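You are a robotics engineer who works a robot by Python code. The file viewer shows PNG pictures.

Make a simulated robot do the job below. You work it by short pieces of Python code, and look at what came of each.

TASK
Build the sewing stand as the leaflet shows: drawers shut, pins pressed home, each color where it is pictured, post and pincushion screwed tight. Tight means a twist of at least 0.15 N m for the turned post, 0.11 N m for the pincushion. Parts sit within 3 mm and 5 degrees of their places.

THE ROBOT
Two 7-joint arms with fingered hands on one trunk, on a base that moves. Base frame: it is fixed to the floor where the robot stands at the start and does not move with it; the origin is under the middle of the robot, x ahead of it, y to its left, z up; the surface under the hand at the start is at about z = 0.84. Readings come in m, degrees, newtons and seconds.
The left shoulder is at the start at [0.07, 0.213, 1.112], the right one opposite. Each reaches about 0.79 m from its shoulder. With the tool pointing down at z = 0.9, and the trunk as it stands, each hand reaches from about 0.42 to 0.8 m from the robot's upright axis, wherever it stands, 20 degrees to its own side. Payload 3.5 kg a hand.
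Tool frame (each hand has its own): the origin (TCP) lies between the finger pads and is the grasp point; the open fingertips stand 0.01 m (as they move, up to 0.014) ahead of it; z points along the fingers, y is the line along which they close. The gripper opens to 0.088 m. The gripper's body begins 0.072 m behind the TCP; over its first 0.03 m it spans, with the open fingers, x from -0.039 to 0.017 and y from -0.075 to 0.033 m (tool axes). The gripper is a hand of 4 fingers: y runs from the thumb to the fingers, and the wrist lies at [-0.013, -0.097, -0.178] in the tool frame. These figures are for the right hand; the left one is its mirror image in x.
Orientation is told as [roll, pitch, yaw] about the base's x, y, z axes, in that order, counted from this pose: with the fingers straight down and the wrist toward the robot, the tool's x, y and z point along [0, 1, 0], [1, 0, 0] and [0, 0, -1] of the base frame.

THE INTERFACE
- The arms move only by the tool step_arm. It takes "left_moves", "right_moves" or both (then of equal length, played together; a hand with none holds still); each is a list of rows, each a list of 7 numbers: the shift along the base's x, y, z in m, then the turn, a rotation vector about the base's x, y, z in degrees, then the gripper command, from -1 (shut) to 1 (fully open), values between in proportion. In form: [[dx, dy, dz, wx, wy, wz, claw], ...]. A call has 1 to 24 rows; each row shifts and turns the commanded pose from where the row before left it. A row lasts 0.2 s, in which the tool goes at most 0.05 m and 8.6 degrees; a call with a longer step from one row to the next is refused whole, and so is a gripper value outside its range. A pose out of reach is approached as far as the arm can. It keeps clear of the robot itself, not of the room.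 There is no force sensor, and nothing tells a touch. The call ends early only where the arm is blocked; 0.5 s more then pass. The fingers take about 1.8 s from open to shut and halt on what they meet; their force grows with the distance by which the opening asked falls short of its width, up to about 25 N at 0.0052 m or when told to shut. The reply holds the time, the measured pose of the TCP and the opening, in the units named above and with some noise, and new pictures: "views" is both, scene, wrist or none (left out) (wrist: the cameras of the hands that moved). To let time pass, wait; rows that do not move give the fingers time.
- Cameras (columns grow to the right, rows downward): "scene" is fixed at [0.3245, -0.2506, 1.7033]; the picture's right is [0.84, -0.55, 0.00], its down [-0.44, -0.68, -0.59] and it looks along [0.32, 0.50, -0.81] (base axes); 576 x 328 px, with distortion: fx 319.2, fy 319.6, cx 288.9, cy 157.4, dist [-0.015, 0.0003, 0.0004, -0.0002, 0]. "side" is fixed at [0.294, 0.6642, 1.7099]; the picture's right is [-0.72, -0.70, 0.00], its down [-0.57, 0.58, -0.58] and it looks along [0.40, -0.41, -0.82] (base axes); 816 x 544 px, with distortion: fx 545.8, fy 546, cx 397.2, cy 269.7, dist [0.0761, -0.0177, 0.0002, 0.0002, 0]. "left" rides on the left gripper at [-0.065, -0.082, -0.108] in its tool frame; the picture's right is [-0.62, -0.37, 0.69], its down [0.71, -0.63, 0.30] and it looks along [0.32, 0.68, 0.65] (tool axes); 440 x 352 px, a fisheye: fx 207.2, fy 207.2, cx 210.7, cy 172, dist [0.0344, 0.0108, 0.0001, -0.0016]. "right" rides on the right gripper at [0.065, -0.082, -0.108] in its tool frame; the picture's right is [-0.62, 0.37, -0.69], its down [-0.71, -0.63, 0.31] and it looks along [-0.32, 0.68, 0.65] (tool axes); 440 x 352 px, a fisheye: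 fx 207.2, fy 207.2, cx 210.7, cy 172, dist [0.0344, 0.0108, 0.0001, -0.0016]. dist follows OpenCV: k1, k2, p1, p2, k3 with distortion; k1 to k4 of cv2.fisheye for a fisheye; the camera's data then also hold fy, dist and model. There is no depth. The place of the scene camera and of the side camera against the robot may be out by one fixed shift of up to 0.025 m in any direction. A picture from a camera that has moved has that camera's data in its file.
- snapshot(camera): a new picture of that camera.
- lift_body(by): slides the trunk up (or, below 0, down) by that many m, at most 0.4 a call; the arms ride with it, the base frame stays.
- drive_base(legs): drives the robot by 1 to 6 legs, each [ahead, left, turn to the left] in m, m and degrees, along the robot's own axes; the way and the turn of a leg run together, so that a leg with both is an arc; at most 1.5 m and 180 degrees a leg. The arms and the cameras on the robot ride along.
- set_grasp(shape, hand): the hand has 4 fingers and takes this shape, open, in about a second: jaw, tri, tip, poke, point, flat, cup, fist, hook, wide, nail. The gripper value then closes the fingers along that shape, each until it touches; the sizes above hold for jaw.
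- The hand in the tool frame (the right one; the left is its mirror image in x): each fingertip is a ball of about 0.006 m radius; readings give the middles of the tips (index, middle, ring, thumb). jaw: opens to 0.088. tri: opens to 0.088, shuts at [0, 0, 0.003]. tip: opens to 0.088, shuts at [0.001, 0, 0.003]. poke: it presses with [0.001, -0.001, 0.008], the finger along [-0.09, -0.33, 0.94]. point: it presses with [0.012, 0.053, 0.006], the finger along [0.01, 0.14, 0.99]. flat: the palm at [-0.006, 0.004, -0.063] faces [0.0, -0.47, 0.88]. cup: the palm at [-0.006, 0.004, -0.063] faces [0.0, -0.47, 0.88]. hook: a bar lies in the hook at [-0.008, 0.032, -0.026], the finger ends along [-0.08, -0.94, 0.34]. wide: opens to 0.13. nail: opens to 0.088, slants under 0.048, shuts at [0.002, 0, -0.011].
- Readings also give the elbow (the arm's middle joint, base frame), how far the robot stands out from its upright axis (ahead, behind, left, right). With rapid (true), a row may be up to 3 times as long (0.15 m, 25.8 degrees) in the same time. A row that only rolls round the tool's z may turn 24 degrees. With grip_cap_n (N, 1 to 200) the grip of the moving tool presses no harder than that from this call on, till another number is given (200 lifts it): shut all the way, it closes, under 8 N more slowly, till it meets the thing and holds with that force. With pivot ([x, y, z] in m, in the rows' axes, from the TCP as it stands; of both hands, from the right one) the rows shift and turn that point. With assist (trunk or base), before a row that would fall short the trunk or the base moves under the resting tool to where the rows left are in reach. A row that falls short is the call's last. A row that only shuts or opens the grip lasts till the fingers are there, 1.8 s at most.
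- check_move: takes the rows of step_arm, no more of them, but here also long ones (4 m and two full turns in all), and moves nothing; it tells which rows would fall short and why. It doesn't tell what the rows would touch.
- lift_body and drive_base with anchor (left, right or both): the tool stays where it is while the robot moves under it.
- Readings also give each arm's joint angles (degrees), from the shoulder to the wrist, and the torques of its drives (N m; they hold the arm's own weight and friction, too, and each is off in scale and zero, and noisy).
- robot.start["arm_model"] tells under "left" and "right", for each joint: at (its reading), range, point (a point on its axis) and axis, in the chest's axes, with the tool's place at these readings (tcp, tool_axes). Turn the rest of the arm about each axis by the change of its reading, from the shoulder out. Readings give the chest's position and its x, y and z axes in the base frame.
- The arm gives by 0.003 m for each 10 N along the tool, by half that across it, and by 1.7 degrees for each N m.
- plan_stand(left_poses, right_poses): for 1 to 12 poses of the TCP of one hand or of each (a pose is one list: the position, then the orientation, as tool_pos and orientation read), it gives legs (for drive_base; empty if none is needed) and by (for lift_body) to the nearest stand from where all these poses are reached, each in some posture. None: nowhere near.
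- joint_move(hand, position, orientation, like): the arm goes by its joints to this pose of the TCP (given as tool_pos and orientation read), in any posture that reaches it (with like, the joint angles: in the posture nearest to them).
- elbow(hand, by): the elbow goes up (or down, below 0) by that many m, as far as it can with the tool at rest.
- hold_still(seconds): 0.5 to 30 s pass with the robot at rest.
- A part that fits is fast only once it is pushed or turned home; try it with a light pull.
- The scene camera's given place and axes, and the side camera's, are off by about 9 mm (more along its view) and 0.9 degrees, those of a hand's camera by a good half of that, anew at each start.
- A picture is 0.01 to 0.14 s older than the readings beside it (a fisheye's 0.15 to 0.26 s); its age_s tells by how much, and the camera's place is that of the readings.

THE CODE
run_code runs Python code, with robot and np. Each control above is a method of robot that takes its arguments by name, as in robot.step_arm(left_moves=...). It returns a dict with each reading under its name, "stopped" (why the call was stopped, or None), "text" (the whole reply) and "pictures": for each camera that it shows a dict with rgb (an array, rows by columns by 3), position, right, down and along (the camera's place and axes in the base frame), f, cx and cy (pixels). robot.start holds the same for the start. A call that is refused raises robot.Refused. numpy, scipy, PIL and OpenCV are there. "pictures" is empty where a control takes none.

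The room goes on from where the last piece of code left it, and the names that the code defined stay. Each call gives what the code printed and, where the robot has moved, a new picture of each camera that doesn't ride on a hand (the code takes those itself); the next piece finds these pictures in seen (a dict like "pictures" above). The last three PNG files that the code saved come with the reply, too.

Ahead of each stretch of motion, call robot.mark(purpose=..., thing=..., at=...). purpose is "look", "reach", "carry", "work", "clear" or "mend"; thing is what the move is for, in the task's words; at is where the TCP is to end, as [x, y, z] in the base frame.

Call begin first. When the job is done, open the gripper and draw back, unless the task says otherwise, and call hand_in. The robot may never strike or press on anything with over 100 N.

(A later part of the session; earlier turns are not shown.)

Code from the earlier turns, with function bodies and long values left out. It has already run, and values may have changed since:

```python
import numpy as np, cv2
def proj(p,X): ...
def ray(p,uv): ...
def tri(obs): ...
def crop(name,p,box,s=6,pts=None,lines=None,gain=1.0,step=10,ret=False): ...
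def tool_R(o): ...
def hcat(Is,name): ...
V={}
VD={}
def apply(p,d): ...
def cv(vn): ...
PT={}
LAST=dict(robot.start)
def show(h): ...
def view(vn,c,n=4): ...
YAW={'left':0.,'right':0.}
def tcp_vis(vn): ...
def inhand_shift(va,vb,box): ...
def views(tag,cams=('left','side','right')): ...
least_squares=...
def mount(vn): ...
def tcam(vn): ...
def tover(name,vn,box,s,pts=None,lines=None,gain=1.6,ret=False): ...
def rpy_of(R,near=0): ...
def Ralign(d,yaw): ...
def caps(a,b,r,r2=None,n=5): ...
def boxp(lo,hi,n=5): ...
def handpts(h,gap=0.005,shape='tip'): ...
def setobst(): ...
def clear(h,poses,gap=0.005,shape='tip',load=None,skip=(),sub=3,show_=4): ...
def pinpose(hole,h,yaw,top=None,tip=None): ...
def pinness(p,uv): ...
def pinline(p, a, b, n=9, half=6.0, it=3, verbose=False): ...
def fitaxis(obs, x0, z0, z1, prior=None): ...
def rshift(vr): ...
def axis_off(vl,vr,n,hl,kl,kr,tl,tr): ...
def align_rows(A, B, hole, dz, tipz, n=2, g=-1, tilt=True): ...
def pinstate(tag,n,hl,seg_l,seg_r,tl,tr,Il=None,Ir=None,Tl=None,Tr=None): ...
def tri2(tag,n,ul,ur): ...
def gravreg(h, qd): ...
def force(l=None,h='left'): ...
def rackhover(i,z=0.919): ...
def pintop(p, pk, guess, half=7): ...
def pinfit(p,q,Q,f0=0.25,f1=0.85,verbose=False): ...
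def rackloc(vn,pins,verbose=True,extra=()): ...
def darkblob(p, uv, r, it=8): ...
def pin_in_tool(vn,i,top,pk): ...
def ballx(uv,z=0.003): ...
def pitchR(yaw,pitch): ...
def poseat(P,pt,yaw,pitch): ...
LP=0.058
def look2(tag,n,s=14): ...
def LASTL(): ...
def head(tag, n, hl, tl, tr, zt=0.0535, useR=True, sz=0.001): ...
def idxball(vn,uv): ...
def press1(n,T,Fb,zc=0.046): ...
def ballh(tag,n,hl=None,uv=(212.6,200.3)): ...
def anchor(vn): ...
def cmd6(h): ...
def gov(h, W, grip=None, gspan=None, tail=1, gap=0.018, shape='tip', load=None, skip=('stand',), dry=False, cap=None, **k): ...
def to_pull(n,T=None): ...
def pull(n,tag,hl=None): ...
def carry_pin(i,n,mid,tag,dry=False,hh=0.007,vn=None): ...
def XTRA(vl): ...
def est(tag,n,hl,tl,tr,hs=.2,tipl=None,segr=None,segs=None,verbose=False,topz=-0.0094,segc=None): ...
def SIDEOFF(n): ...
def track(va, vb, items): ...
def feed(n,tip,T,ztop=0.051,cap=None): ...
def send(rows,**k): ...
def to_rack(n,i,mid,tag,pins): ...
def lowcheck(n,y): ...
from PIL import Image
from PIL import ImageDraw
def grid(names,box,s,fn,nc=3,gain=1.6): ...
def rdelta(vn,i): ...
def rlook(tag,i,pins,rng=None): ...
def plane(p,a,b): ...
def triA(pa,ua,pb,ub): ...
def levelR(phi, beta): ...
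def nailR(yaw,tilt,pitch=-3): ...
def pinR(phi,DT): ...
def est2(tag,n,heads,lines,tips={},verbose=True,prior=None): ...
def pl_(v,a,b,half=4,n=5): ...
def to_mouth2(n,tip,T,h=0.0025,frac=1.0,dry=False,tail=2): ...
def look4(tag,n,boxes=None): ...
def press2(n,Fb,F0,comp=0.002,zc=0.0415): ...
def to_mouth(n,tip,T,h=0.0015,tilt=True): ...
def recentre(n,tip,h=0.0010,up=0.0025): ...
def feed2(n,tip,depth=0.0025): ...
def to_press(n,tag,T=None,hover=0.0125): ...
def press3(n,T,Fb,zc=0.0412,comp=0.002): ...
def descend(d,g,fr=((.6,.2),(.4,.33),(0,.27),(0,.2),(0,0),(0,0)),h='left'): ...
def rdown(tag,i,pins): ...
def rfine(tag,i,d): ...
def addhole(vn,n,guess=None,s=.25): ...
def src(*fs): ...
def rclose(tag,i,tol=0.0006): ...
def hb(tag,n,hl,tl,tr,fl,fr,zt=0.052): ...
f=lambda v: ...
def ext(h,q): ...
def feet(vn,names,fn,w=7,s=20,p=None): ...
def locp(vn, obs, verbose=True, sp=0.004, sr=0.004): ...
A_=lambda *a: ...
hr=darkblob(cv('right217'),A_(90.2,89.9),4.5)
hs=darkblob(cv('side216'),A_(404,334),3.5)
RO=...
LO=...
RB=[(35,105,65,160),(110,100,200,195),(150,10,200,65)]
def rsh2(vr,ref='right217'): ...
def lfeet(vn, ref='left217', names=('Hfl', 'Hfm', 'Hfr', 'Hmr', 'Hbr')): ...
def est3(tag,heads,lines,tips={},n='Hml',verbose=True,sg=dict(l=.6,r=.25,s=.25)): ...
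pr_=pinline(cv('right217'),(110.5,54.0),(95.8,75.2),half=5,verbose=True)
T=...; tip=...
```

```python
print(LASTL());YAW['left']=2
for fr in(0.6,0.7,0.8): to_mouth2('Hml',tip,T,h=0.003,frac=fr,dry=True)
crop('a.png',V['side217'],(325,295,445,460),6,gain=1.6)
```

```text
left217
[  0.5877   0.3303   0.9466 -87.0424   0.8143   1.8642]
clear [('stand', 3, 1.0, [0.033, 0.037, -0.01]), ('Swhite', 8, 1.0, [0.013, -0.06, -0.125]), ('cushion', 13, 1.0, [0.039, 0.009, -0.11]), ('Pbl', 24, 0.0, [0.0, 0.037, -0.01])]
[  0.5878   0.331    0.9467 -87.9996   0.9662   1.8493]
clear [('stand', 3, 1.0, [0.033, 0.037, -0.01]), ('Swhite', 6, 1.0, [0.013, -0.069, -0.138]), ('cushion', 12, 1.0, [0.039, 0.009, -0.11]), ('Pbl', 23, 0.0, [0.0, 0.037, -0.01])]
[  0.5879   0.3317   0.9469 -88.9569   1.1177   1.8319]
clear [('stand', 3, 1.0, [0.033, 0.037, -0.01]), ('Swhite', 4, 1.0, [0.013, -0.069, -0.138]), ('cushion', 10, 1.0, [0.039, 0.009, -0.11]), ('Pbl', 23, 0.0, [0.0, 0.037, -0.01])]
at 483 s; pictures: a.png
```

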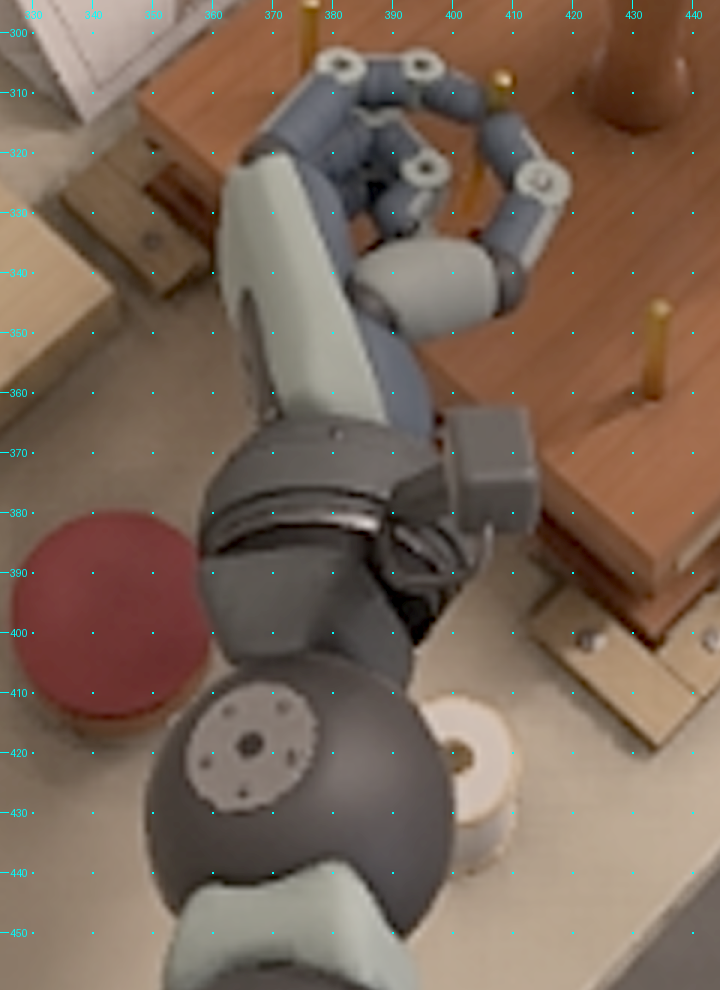

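```python
def look5(tag):
    views(tag,('left','right'));view('side%d'%tag,'side',8);lfeet('left%d'%tag)
    hcat([crop('c.png',V['right%d'%tag],(82,52,120,98),18,gain=1.7,ret=True,pts=[hr+rsh2('right%d'%tag)]),crop('c.png',V['side%d'%tag],(392,306,422,342),23,gain=1.7,ret=True,pts=[hs])],'a.png')
    crop('b.png',V['left%d'%tag],(185,190,235,242),14,gain=1.7)
to_mouth2('Hml',tip,T,h=0.003,frac=0.8);look5(218)
```

```text
[  0.5879   0.3317   0.9469 -88.9569   1.1177   1.8319]
clear [('stand', 3, 1.0, [0.033, 0.037, -0.01]), ('Swhite', 4, 1.0, [0.013, -0.069, -0.138]), ('cushion', 10, 1.0, [0.039, 0.009, -0.11]), ('Pbl', 23, 0.0, [0.0, 0.037, -0.01])]
left t 484.5 pos [0.5864 0.3313 0.9451] ori [-88.7   1.4   1.9] gap 0.0019 q [91.2, 71.1, 43.6, 121.9, -35.9, -7.3, -21.8] stop None chest [0.1421, 0.2058, 1.1089]
[  0.1   1.4 -15.4] [-7.7  1.   0. ] [-1.4  1.2  1.8]
left218 [3.1 2.3 0.3] [-0.13 -0.06 -0.02] res [[-0.0, -0.2], [0.3, 0.3], [-0.1, -0.1], [-0.2, 0.1]] vis-read [ 0.3 -0.8  0.6]
at 485 s; pictures: scene, side, a.png, b.png
```

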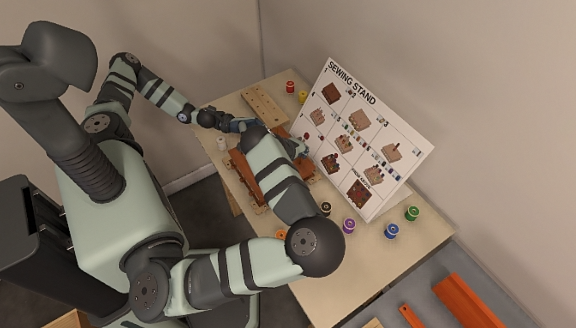

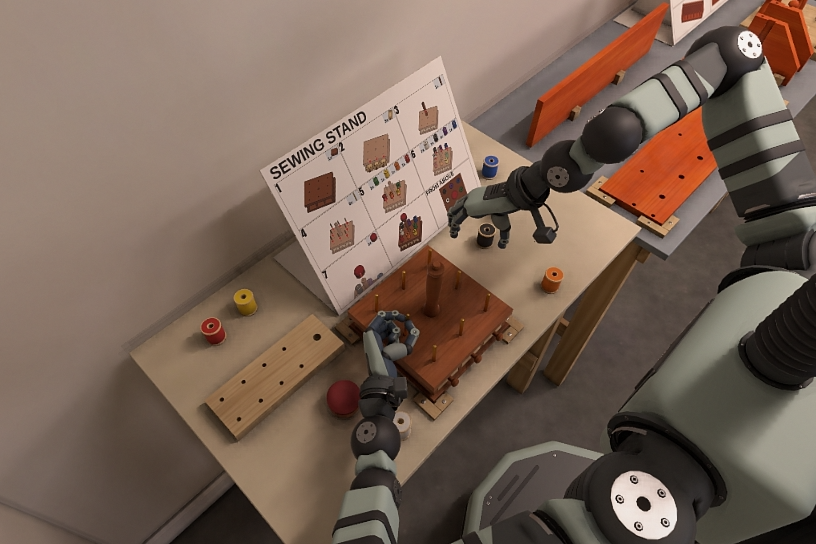

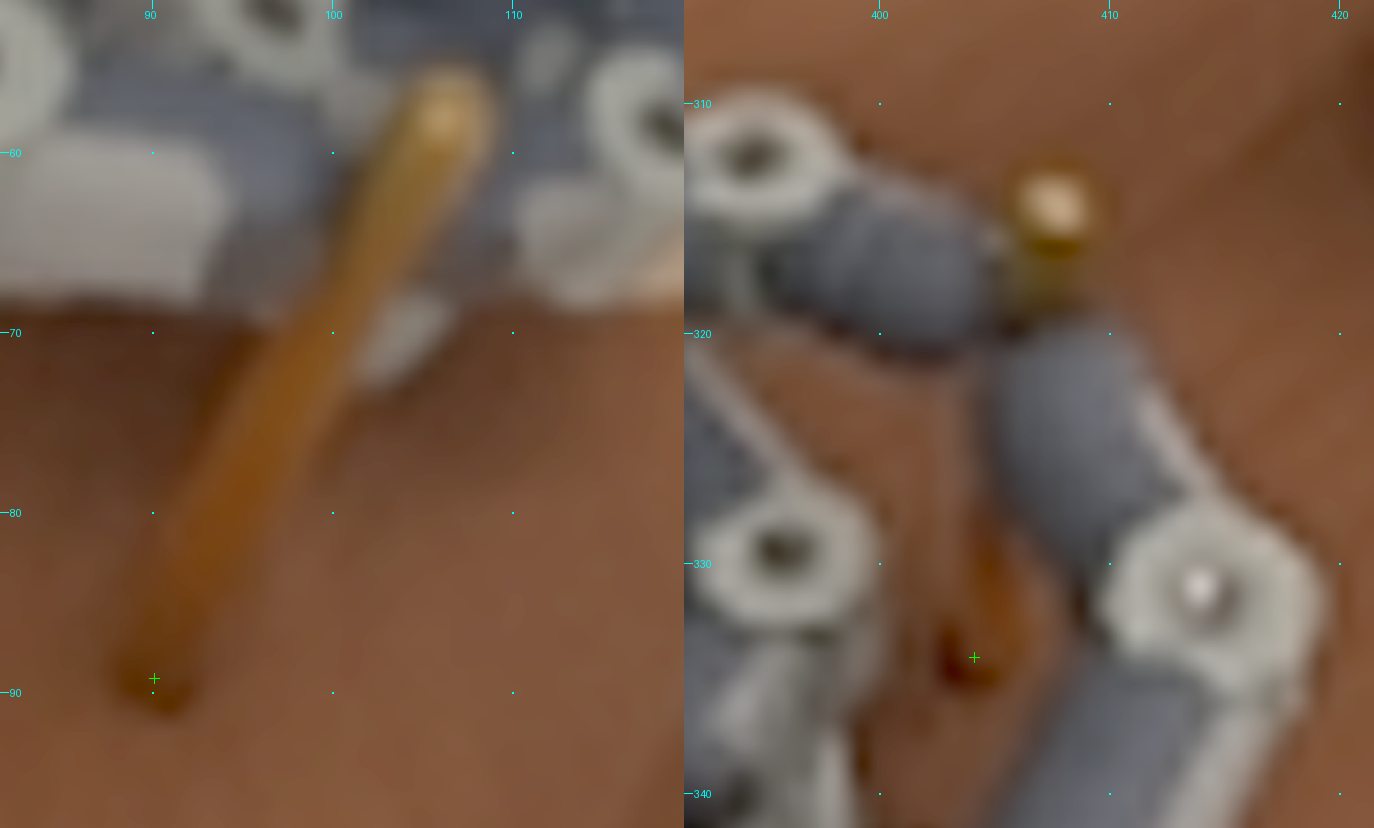

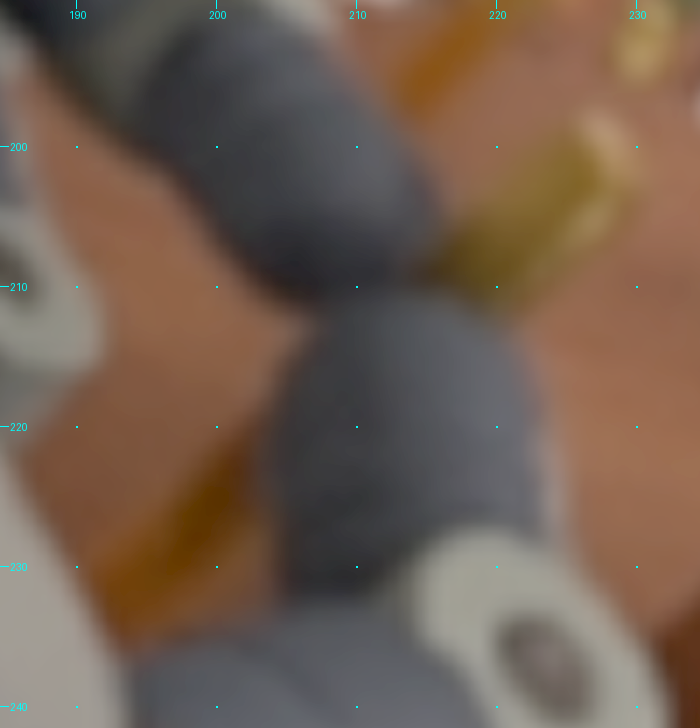

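```python
pr_=pinline(cv('right218'),(103.0,63.5),(91.5,84.5),half=5,verbose=True)
T,tip=est3(218,dict(l=A_(226.1,202.2),r=A_(106.3,57.9),s=A_(407.7,314.7)),dict(l=[(200.0,225.3),(193.5,231.7)],r=pr_,s=[(405.2,330.5),(404.9,333.0)]),dict(r=A_(90.1,87.9)))
hcat([crop('c.png',V[k],(397,324,411,340),40,gain=1.7,ret=True,step=2) for k in('side216','side218')],'a.png')
```

```text
line [102.79  63.39] [91.72 84.62] res [ 0.16 -0.2  -0.24  0.23  0.25 -0.06 -0.03 -0.39  0.27] width [5.7 5.  4.2 4.1 3.7 3.9 4.5 5.  4.9]
top [-1.9 -3.6 60.5] tip [-1.13 -0.27  2.57] sd [0.32 0.42 0.42] tilt 3.4 head in tool [-15.3  -3.2  -6.3] dir [ 0.999  0.039 -0.034]
res [ 1.8 -1.4 -0.8  0.6 -1.4  0.6 -0.3  0.5  0.4 -0.5  0.6 -0.1 -0.3  0.4  0.4 -0.2 -0.1 -0.8  0.5 -0.  -0.2] tip px {'l': [177.1, 245.5], 'r': [89.9, 88.2], 's': [404.8, 333.7]}
at 485 s; pictures: a.png
```

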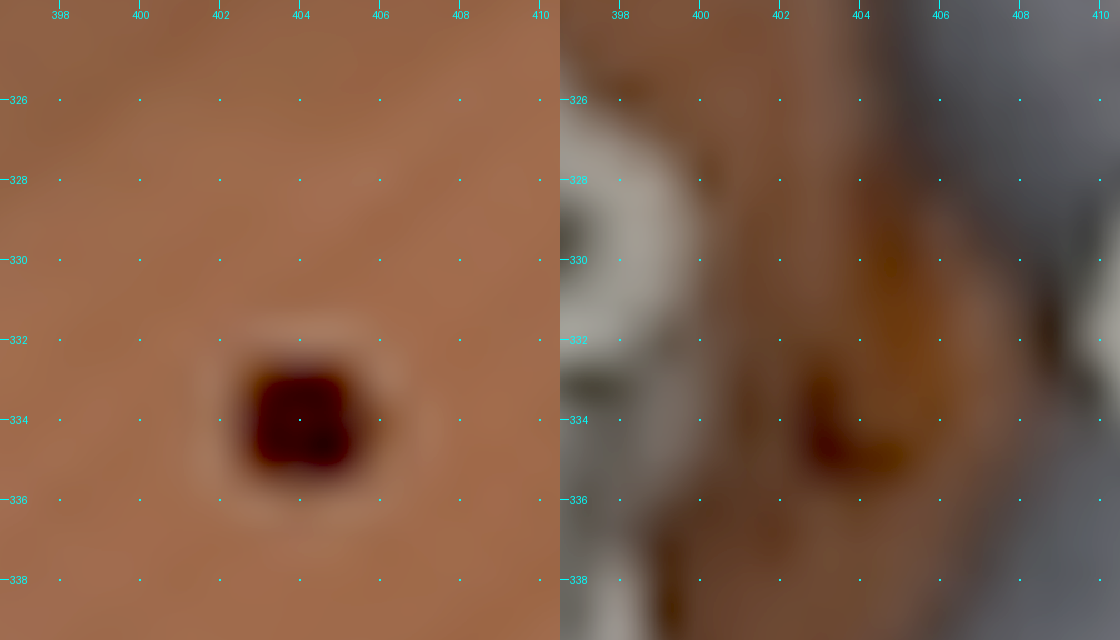

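```python
anchor('left218')
send({'left':[[0.0012,0.0004,-0.0017,0,0,0,-1],[0,0,-0.0028,0,0,0,-1],[0,0,0,0,0,0,-1],[0,0,0,0,0,0,-1]]});show('left');print(force()[0],LAST['left_fingertips']);look5(219)
```

```text
left t 485.5 pos [0.5883 0.3322 0.9404] ori [-88.6   1.4   1.9] gap 0.0022 q [90.4, 70.5, 43.5, 121.1, -36.7, -7.6, -22.0] stop None chest [0.1421, 0.2058, 1.1088]
[-0.6  0.6  2. ] [[-0.0023, 0.0054, -0.0108], [0.0075, -0.0034, -0.045], [0.0208, -0.0052, -0.0509], [-0.003, -0.0088, -0.0113]]
left219 [3.4 0.8 1.2] [-0.06 -0.13 -0.05] res [[0.1, -0.2], [0.1, 0.4], [0.0, -0.3], [-0.3, 0.1]] vis-read [-0.1 -0.9  0.7]
at 486 s; pictures: scene, side, a.png, b.png
```

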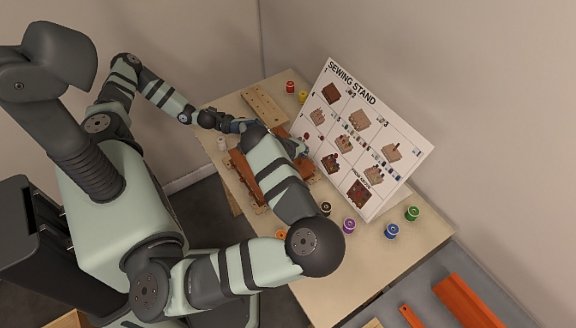

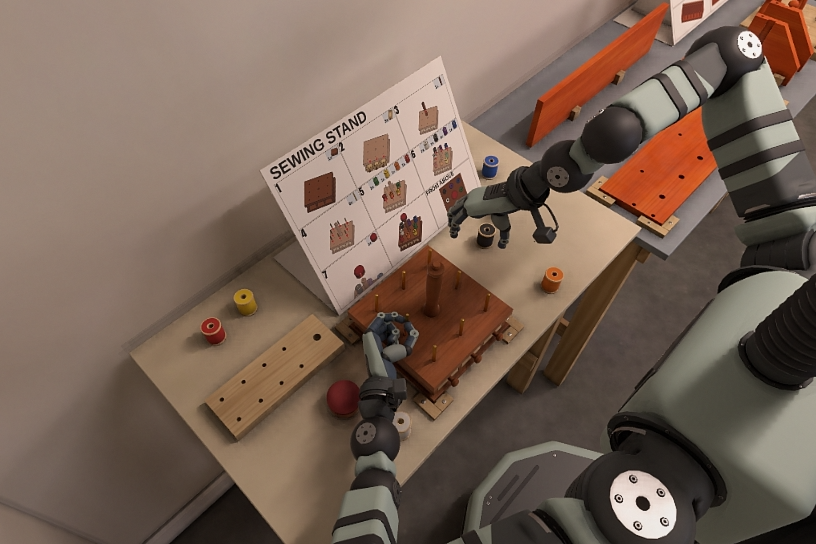

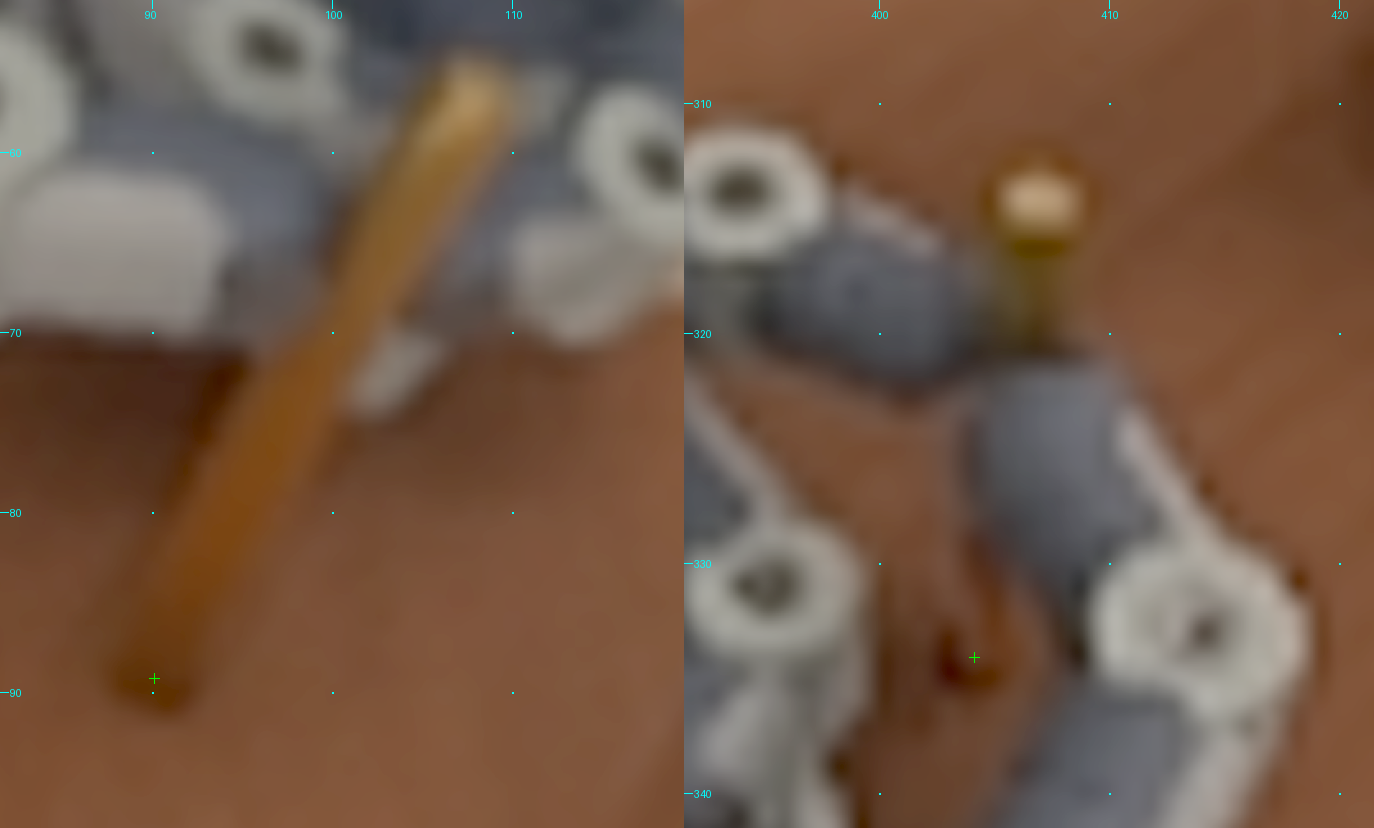

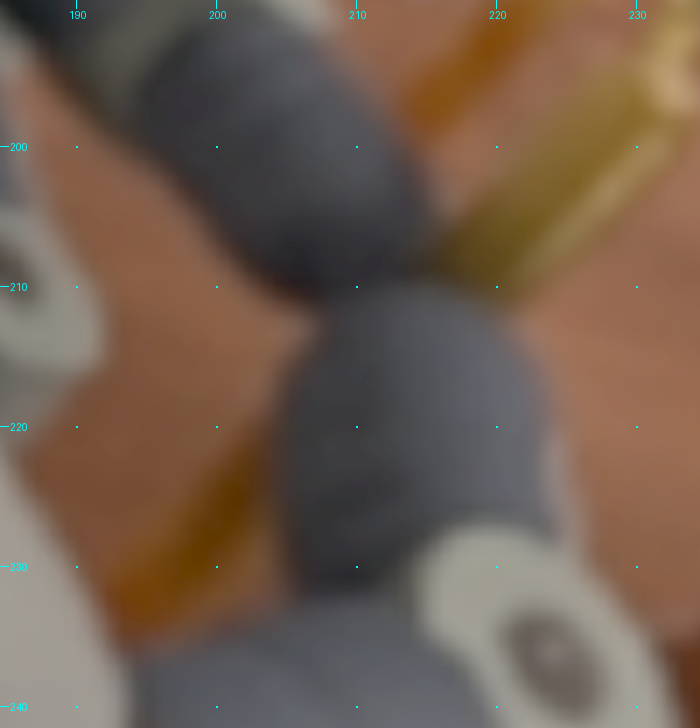

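```python
pr_=pinline(cv('right219'),(103.5,63.5),(91.8,84.5),half=5,verbose=True)
T,tip=est3(219,dict(r=A_(107.7,57.2),s=A_(407.0,314.5)),dict(l=[(226.0,202.3),(200.6,225.3),(194.3,231.7)],r=pr_,s=[(404.8,331.0),(404.7,333.0)]),{})
hcat([crop('c.png',V[k],(399,327,409,339),45,gain=1.7,ret=True,step=2) for k in('side216','side218','side219')],'a.png')
hcat([crop('c.png',V[k],(84,80,97,95),35,gain=1.7,ret=True,step=2,pts=[hr+rsh2(k)]) for k in('right217','right218','right219')],'b.png')
crop('c.png',V['left219'],(205,185,245,220),18,gain=1.7)
print([rsh2(k) for k in('right218','right219')],[[inhand_shift('right217',k,b) for b in RB] for k in('right218','right219')])
```

```text
line [103.62  63.57] [92.01 84.62] res [ 0.09  0.2  -0.29  0.   -0.05 -0.13  0.08  0.07  0.03] width [5.3 5.6 4.1 4.1 3.8 4.  4.3 4.7 4.4]
top [-0.4 -3.1 61.4] tip [-0.62 -0.21  3.44] sd [0.35 0.44 0.53] tilt 2.9 head in tool [-20.8  -3.4  -6.1] dir [ 0.999  0.022 -0.025]
res [-0.6  0.  -2.  -0.8  0.7  1.1  0.5  0.3  0.4 -0.5 -0.  -0.2 -0.3  0.1  0.1  0.2 -0.2 -0.6] tip px {'l': [181.9, 243.3], 'r': [90.4, 87.7], 's': [404.5, 333.3]}
[array([-0.11, -0.61]), array([-0.12, -0.61])] [[(array([-0.29, -1.02]), 0.986), (array([-0.11, -0.61]), 0.998), (array([-0.03, -0.57]), 0.986)], [(array([-0.26, -1.07]), 0.986), (array([-0.12, -0.61]), 0.998), (array([-0.02, -0.59]), 0.985)]]
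at 486 s; pictures: a.png, b.png, c.png
```

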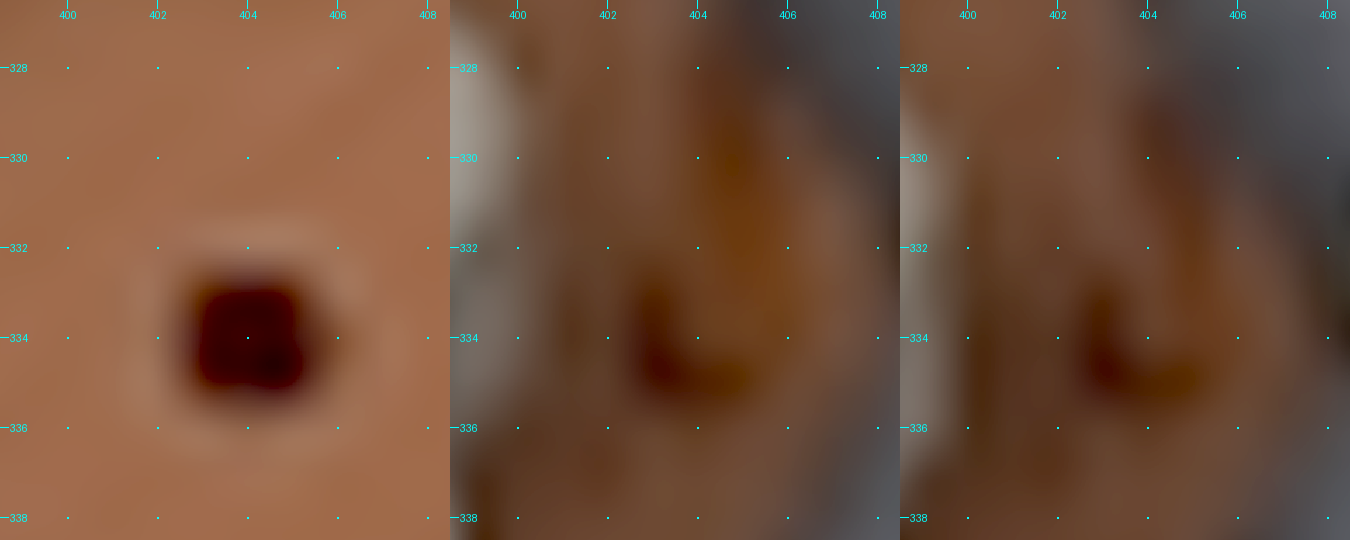

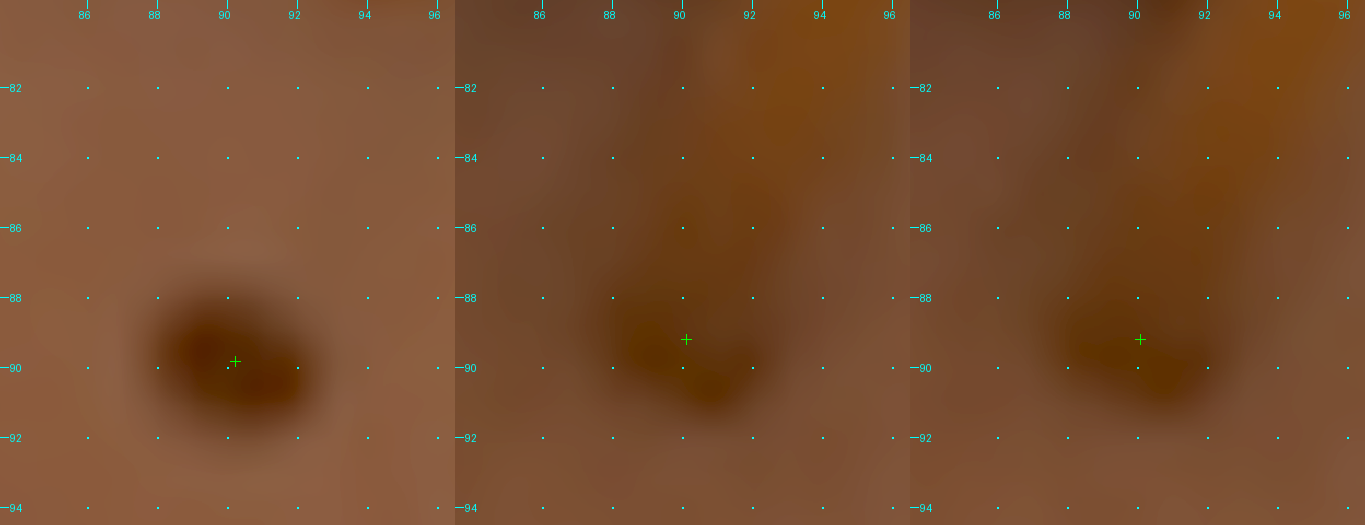

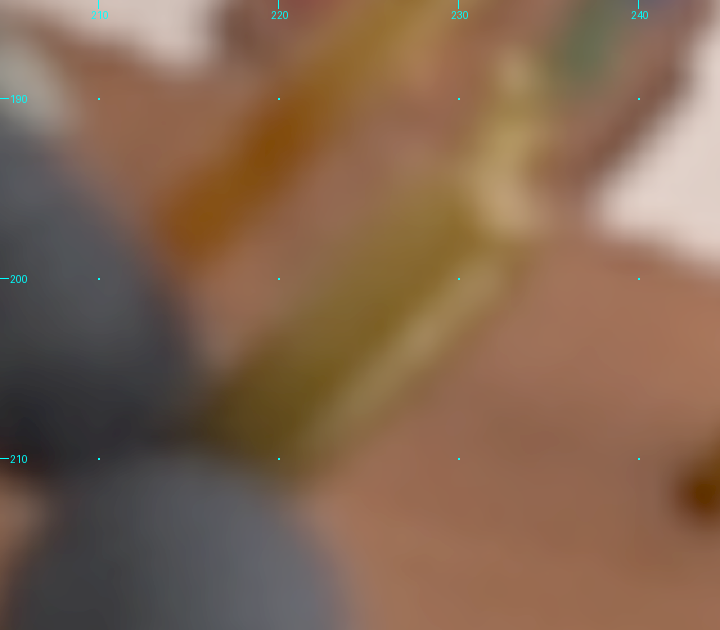

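```python
def tile(items,fn,nc=4):
    ims=[]
    for k,u,w,s in items:
        c=np.round(u).astype(int);im=crop(fn,V[k],(c[0]-w,c[1]-w,c[0]+w,c[1]+w),s,gain=1.5,step=5,ret=True);ImageDraw.Draw(im).text((5,im.height-12),k,fill=(255,255,0));ims.append(im)
    W=max(i.width for i in ims);O=Image.new('RGB',(nc*W,((len(ims)-1)//nc+1)*W))
    for i,im in enumerate(ims): O.paste(im,((i%nc)*W,(i//nc)*W))
    O.save(fn)
pr=cv('right217');ps=cv('side216');so=proj(ps,PT['Hml'])[0]-hs
hh=lambda k:PT[k]+[0,0,0.046]
tile([('right219',(107,59),8,20),('right217',(113,50),8,20),('right217',(95,76),8,20)]+[('right217',proj(pr,hh(k))[0],8,20) for k in('Hfl','Hfm','Hbm','Hmr','Hfr')]+[('side219',(407,315),8,20),('side216',(156,396),8,20)]+[('side219',proj(ps,hh(k))[0]-so,8,20) for k in('Hfl','Hfm')],'a.png')
tile([('left216',(222,203),10,16),('left211',(221,203),10,16),('left209',(260,205),10,16),('left208',(326,248),10,16),('left136',(225,205),10,16),('left132',(220,204),10,16),('left188',(210,214),10,16),('left217',(232,311),10,16)],'b.png')
```

```text
at 486 s; pictures: a.png, b.png
```

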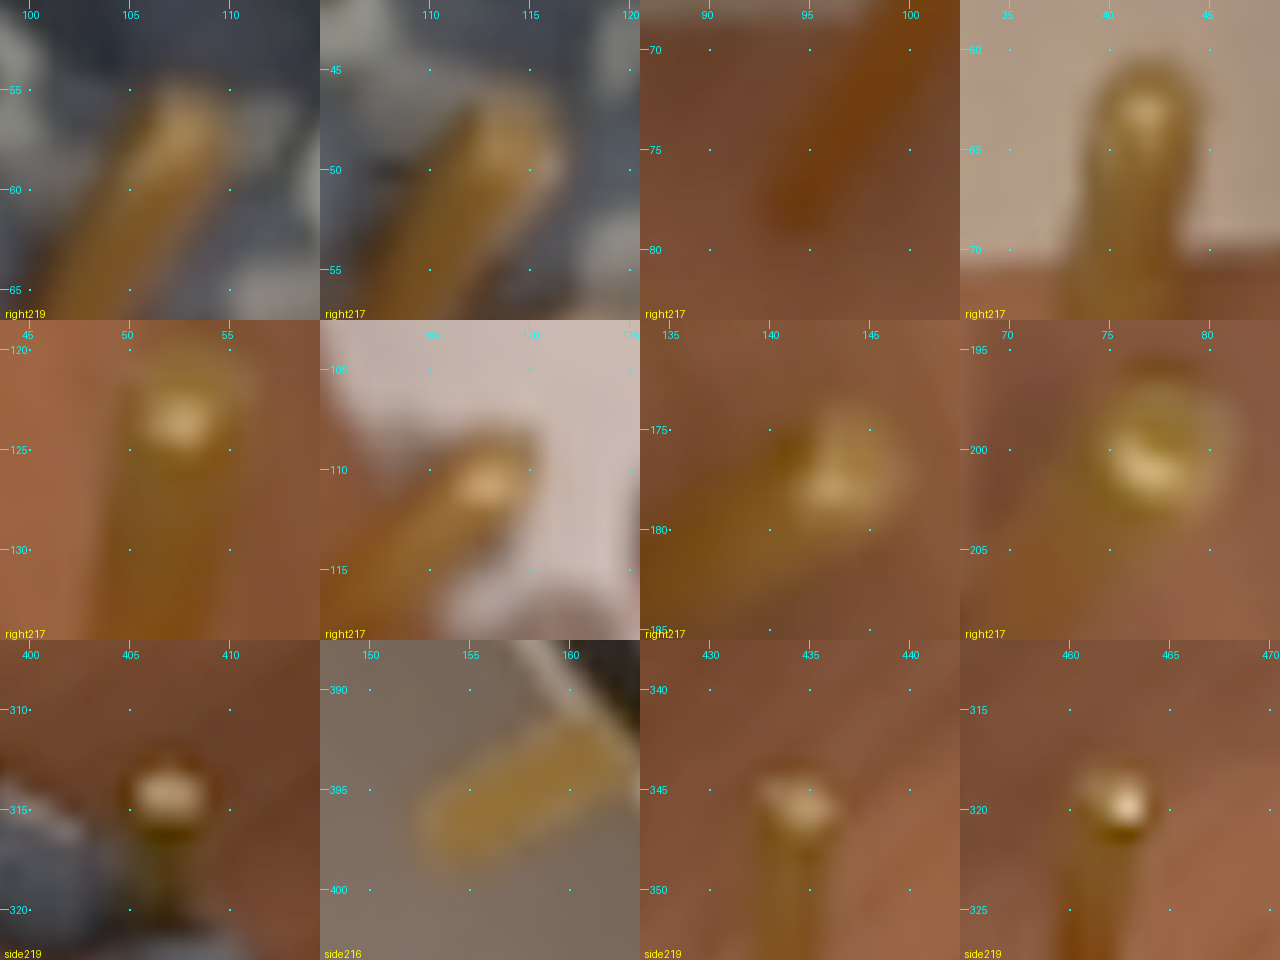

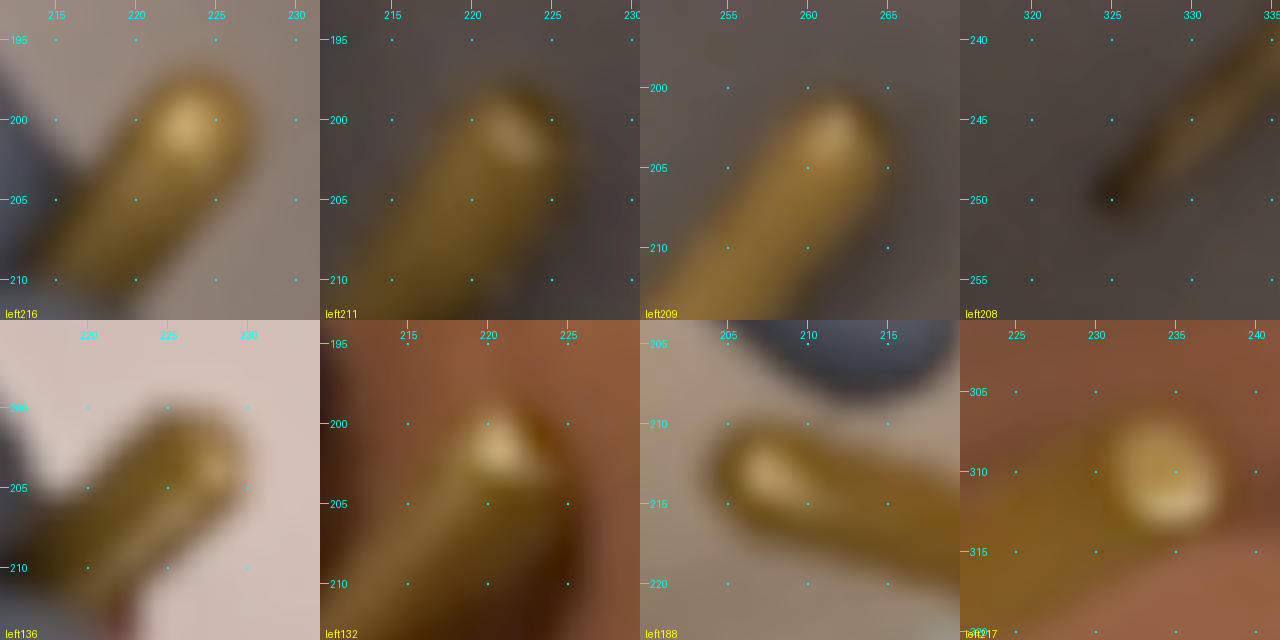

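```python
pl=cv('left217')
for k,ur,us,ul in[('Hfl',(41.8,63.0),(434.3,345.7),(234.2,310.2)),('Hfm',(52.7,123.0),(462.3,319.7),(292.6,291.0))]:
    o=[(pr,A_(*ur)),(ps,A_(*us)+so),(pl,A_(*ul))]
    for idx in([0,1],[0,2],[1,2],[0,1,2]):
        X,res=tri([o[i] for i in idx]);print(k,idx,((X-PT[k])*1000).round(1),res)
# the held pin's head, pair by pair
for tag,ur,us,ul in[(217,(114.0,48.8),(408.1,307.8),(226.1,202.2)),(218,(106.3,57.9),(407.7,314.7),(226.1,202.2)),(219,(107.7,57.2),(407.0,314.5),(230.8,197.3))]:
    o=[(pr,A_(*ur)-rsh2('right%d'%tag)),(ps,A_(*us)+so),(cv('left%d'%tag),A_(*ul))]
    print(tag,[((tri([o[i] for i in idx])[0]-PT['Hml'])*1000).round(1) for idx in([0,1],[0,2],[1,2])])
for k in(137,138,139,140,141,142): print(k,[x for x in('left','right','side') if x+str(k) in V])
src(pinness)
```

```text
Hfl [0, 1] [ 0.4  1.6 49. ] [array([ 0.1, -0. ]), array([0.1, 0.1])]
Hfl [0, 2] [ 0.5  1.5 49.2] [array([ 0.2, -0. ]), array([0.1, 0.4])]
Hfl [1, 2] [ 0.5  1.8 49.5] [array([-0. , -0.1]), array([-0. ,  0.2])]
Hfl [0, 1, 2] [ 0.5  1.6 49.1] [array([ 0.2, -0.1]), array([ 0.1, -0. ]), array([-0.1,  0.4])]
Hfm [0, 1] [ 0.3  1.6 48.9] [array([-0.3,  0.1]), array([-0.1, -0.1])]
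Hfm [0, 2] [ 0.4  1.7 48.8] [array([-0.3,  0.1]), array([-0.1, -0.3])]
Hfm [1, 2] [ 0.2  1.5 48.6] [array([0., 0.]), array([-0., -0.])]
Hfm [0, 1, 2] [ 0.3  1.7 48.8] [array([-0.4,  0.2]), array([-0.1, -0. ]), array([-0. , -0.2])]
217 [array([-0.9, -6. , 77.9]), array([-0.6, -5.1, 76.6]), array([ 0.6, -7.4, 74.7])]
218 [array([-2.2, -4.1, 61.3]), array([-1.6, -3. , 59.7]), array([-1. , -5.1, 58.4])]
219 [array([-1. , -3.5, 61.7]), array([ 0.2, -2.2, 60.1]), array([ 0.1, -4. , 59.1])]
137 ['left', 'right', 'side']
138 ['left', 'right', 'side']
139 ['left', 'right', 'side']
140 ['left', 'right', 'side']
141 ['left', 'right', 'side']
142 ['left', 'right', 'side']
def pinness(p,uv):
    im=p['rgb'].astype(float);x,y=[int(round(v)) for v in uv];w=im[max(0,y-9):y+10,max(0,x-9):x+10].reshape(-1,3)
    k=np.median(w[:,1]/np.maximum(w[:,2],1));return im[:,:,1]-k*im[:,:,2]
at 486 s; pictures: none, as the robot has not moved
```

```python
from scipy.ndimage import gaussian_filter
def render(p,off,box,foot,top,rh,rp,ss=6):
    x0,y0,x1,y1=box;us=(np.arange((x1-x0)*ss)+.5)/ss-.5+x0;vs=(np.arange((y1-y0)*ss)+.5)/ss-.5+y0
    c=A_((x0+x1)/2,(y0+y1)/2);r0=ray(p,c+off);ru=(ray(p,c+off+[1,0])-ray(p,c+off-[1,0]))/2;rv=(ray(p,c+off+[0,1])-ray(p,c+off-[0,1]))/2
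    U,W=np.meshgrid(us-c[0],vs-c[1]);D=r0+U[...,None]*ru+W[...,None]*rv;O=p['position'];h=PT['Hml']
    G=O+D*((h[2]-O[2])/D[...,2])[...,None];hole=np.clip((rh-np.linalg.norm(G[...,:2]-h[:2],axis=-1))/0.0002+.5,0,1)
    pin=np.zeros_like(hole)
    if foot is not None:
        # seen from above: distance of the ray from the axis, over the heights 0..12 mm
        a=(top-foot)/(top-foot)[2];g=G[...,:2]-foot[:2];v=D[...,:2]/D[...,2:3]-a[:2]
        z=np.clip(-(g*v).sum(-1)/(v*v).sum(-1),0,0.03);pin=np.clip((rp-np.linalg.norm(g+v*z[...,None],axis=-1))/0.0002+.5,0,1)
    return hole*(1-pin),pin
def down(m,sig,ss=6): m=gaussian_filter(m,sig*ss,mode='nearest');return m.reshape(m.shape[0]//ss,ss,-1,ss).mean((1,3))
def fitfoot(vn,p,off,box,sig,rh,top,ch=(0,1,2)):
    x0,y0,x1,y1=box;I=V[vn]['rgb'][y0:y1,x0:x1].astype(float);yy,xx=np.mgrid[0:y1-y0,0:x1-x0];xx=xx-xx.mean();yy=yy-yy.mean();out=[]
    for dx in np.arange(-2.4,2.41,.3):
        for dy in np.arange(-2.4,2.41,.3):
            a,b=[down(m,sig) for m in render(p,off,box,PT['Hml']+[dx/1e3,dy/1e3,0],top,rh,0.0025)]
            bg=1-a-b;M=np.stack([bg,bg*xx,bg*yy,b,b*yy],-1).reshape(-1,5);e=0
            for c in ch:
                y=(I[...,c]-a*HOLEC[vn[:4]][c]).ravel();k=np.linalg.lstsq(M,y,rcond=None)[0];e+=((M@k-y)**2).sum()
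            out.append((e,dx,dy))
    out.sort();return out
HOLEC={};PAR={}
for vn,p,hp,box in(('side216',ps,hs,(400,330,409,339)),('right217',pr,hr,(85,85,96,95))):
    x0,y0,x1,y1=box;I=V[vn]['rgb'][y0:y1,x0:x1].astype(float);off=proj(p,PT['Hml'])[0]-hp
    def f(x,ret=False):
        a=down(render(p,off+x[2:4],box,None,None,x[0]/1e3,0)[0],abs(x[1]));M=np.stack([1-a,a],-1).reshape(-1,2);k=np.linalg.lstsq(M,I.reshape(-1,3),rcond=None)[0]
        return k if ret else (M@k-I.reshape(-1,3)).ravel()
    s=least_squares(f,[2.7,.4,0,0],diff_step=0.02,x_scale=.1);print(vn,s.x.round(2),f(s.x,True).round(),np.std(s.fun).round(1));HOLEC[vn[:4]]=f(s.x,True)[1];PAR[vn[:4]]=s.x
top=PT['Hml']+[-0.0004,-0.0031,0.0605]
for vn,p,hp,box in(('side219',ps,hs,(402,331,407,338)),('side218',ps,hs,(402,331,407,338)),('right219',pr,hr+rsh2('right219'),(86,85,95,94)),('right218',pr,hr+rsh2('right218'),(86,85,95,94))):
    x=PAR[vn[:4]];o=fitfoot(vn,p,proj(p,PT['Hml'])[0]-hp,box,abs(x[1]),x[0]/1e3,top);print(vn,[(round(e),round(a,1),round(b,1)) for e,a,b in o[:7]])
```

```text
side216 [ 3.06 -0.02  0.01  0.  ] [[115.  60.  34.]
 [ 27.  -1.  -3.]] 2.9
right217 [ 3.2   0.49  0.03 -0.04] [[90. 45. 24.]
 [42. 12. -1.]] 1.6
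side219 [(1215, np.float64(-0.0), np.float64(-1.2)), (1221, np.float64(-0.3), np.float64(-1.2)), (1270, np.float64(-0.0), np.float64(-1.5)), (1299, np.float64(-0.3), np.float64(-0.9)), (1306, np.float64(-0.3), np.float64(-1.5)), (1334, np.float64(-0.6), np.float64(-1.5)), (1357, np.float64(-0.0), np.float64(-0.9))]
side218 [(769, np.float64(-0.6), np.float64(-1.8)), (774, np.float64(-0.9), np.float64(-1.5)), (793, np.float64(-0.6), np.float64(-1.5)), (803, np.float64(-0.3), np.float64(-1.2)), (829, np.float64(-0.9), np.float64(-1.8)), (831, np.float64(-0.3), np.float64(-1.5)), (846, np.float64(-0.6), np.float64(-1.2))]
right219 [(451, np.float64(-1.5), np.float64(-0.0)), (467, np.float64(-1.5), np.float64(-0.3)), (476, np.float64(-1.2), np.float64(-0.0)), (478, np.float64(-1.5), np.float64(0.3)), (491, np.float64(-1.2), np.float64(0.3)), (494, np.float64(-1.8), np.float64(-0.0)), (497, np.float64(-1.2), np.float64(-0.3))]
right218 [(550, np.float64(-1.5), np.float64(-0.0)), (569, np.float64(-1.5), np.float64(0.3)), (577, np.float64(-1.5), np.float64(-0.3)), (581, np.float64(-1.8), np.float64(-0.0)), (594, np.float64(-1.2), np.float64(-0.0)), (596, np.float64(-1.2), np.float64(0.3)), (598, np.float64(-1.8), np.float64(-0.3))]
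at 486 s; pictures: none, as the robot has not moved
```

```python
LP=0.0603
robot.mark(purpose='mend',thing='pin (tip stood on the rim of the hole)',at=[0.588,0.333,0.938])
anchor('left219')
send({'left':[[0,0,0.0015,0,0,0,-1],[0.0002,0.001,0.002,0,0,0,-1],[0,0,0,0,0,0,-1],[0,0,0,0,0,0,-1]]});show('left');print(force()[0],LAST['left_fingertips']);look5(220)
crop('b.png',V['left220'],(188,188,240,240),14,gain=1.7)
```

```text
left t 486.4 pos [0.5878 0.3341 0.9432] ori [-88.8   1.4   1.8] gap 0.0022 q [91.2, 71.0, 43.6, 121.4, -36.0, -7.6, -21.6] stop None chest [0.1423, 0.2059, 1.1088]
[-0.8  1.   0.5] [[-0.0023, 0.0054, -0.0108], [0.0075, -0.0034, -0.045], [0.0208, -0.0052, -0.0509], [-0.0022, -0.0084, -0.0113]]
left220 [3.5 1.  1. ] [-0.11 -0.15 -0.07] res [[0.0, -0.2], [0.3, 0.3], [-0.0, -0.2], [-0.4, 0.1]] vis-read [ 0.6 -2.8  0.8]
at 486 s; pictures: scene, side, a.png, b.png
```

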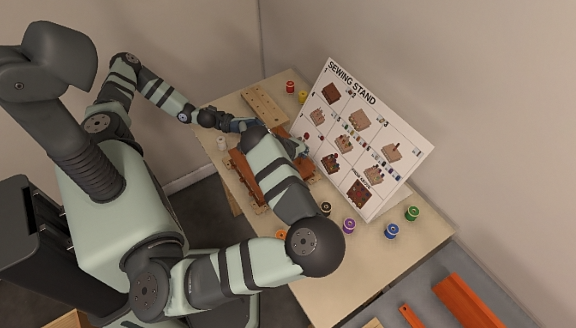

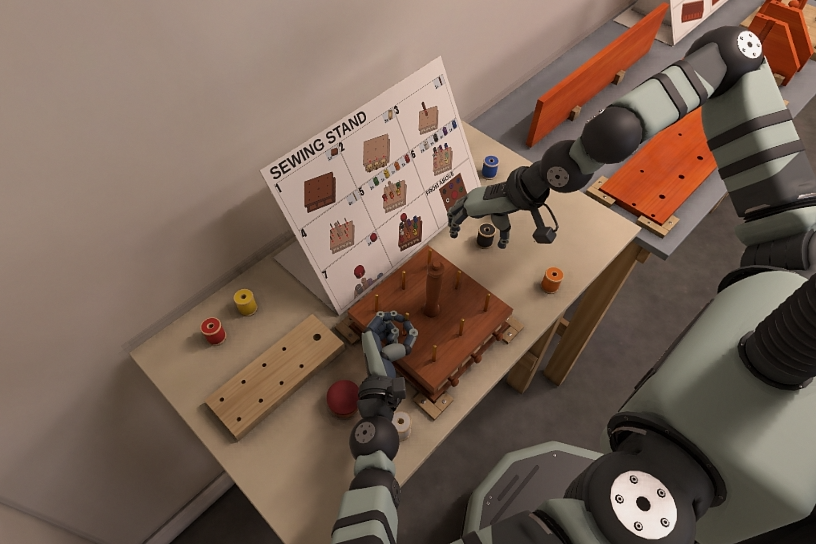

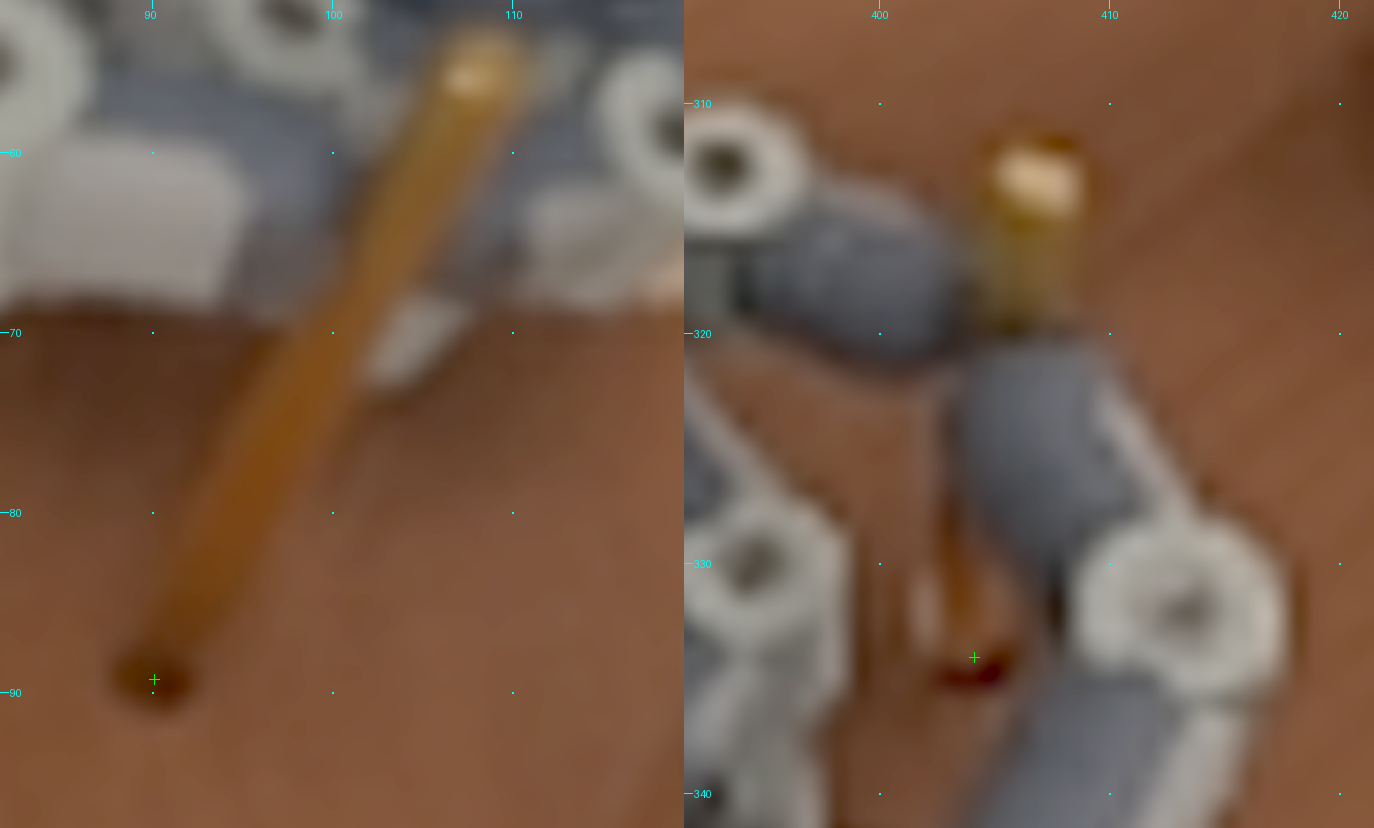

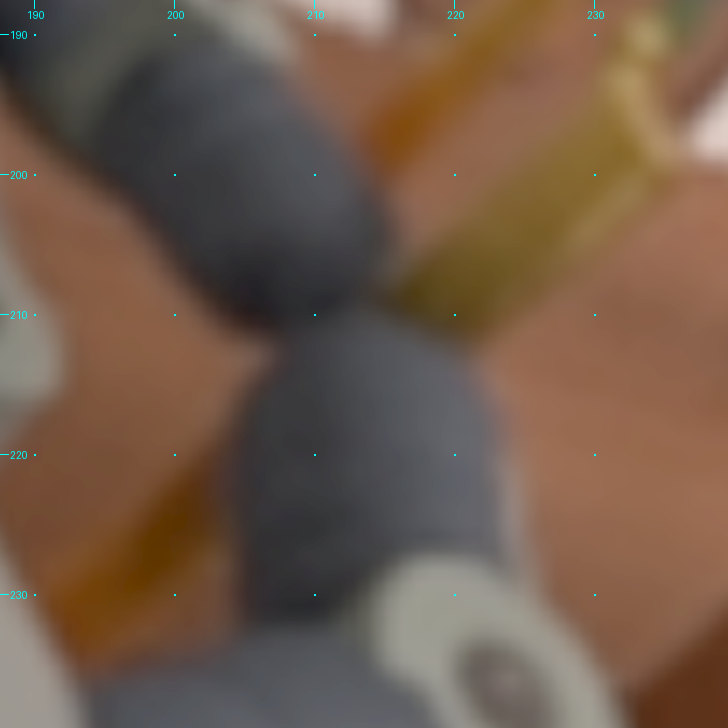

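```python
pr_=pinline(cv('right220'),(104.5,62.0),(93.0,83.0),half=5,verbose=True)
T,tip=est3(220,dict(r=A_(108.3,55.6),s=A_(406.6,313.6)),dict(l=[(226.0,202.5),(200.0,224.8),(193.5,230.9)],r=pr_,s=[(403.9,329.5),(403.5,332.0)]),{})
hcat([crop('c.png',V[k],(398,326,409,339),45,gain=1.7,ret=True,step=2) for k in('side216','side219','side220')],'a.png')
hcat([crop('c.png',V[k],(84,78,98,95),33,gain=1.7,ret=True,step=2,pts=[hr+rsh2(k)]) for k in('right217','right219','right220')],'b.png')
```

```text
line [104.37  61.93] [93.16 83.09] res [-0.11  0.15 -0.36 -0.02  0.54  0.04 -0.08 -0.01 -0.15] width [5.3 5.6 4.1 4.  4.4 4.1 3.9 4.5 4.8]
top [-0.4 -2.8 63.7] tip [0.91 1.32 3.54] sd [0.35 0.47 0.49] tilt 4.1 head in tool [-20.2  -3.6  -6.4] dir [ 0.998  0.048 -0.047]
res [-0.1 -0.1 -1.  -0.   0.8  0.9  0.3  0.2  0.5 -0.5 -0.   0.9  0.  -0.2 -0.1 -0.3 -0.3 -0.3] tip px {'l': [178.7, 243.5], 'r': [91.3, 86.7], 's': [403.2, 333.2]}
at 486 s; pictures: a.png, b.png
```

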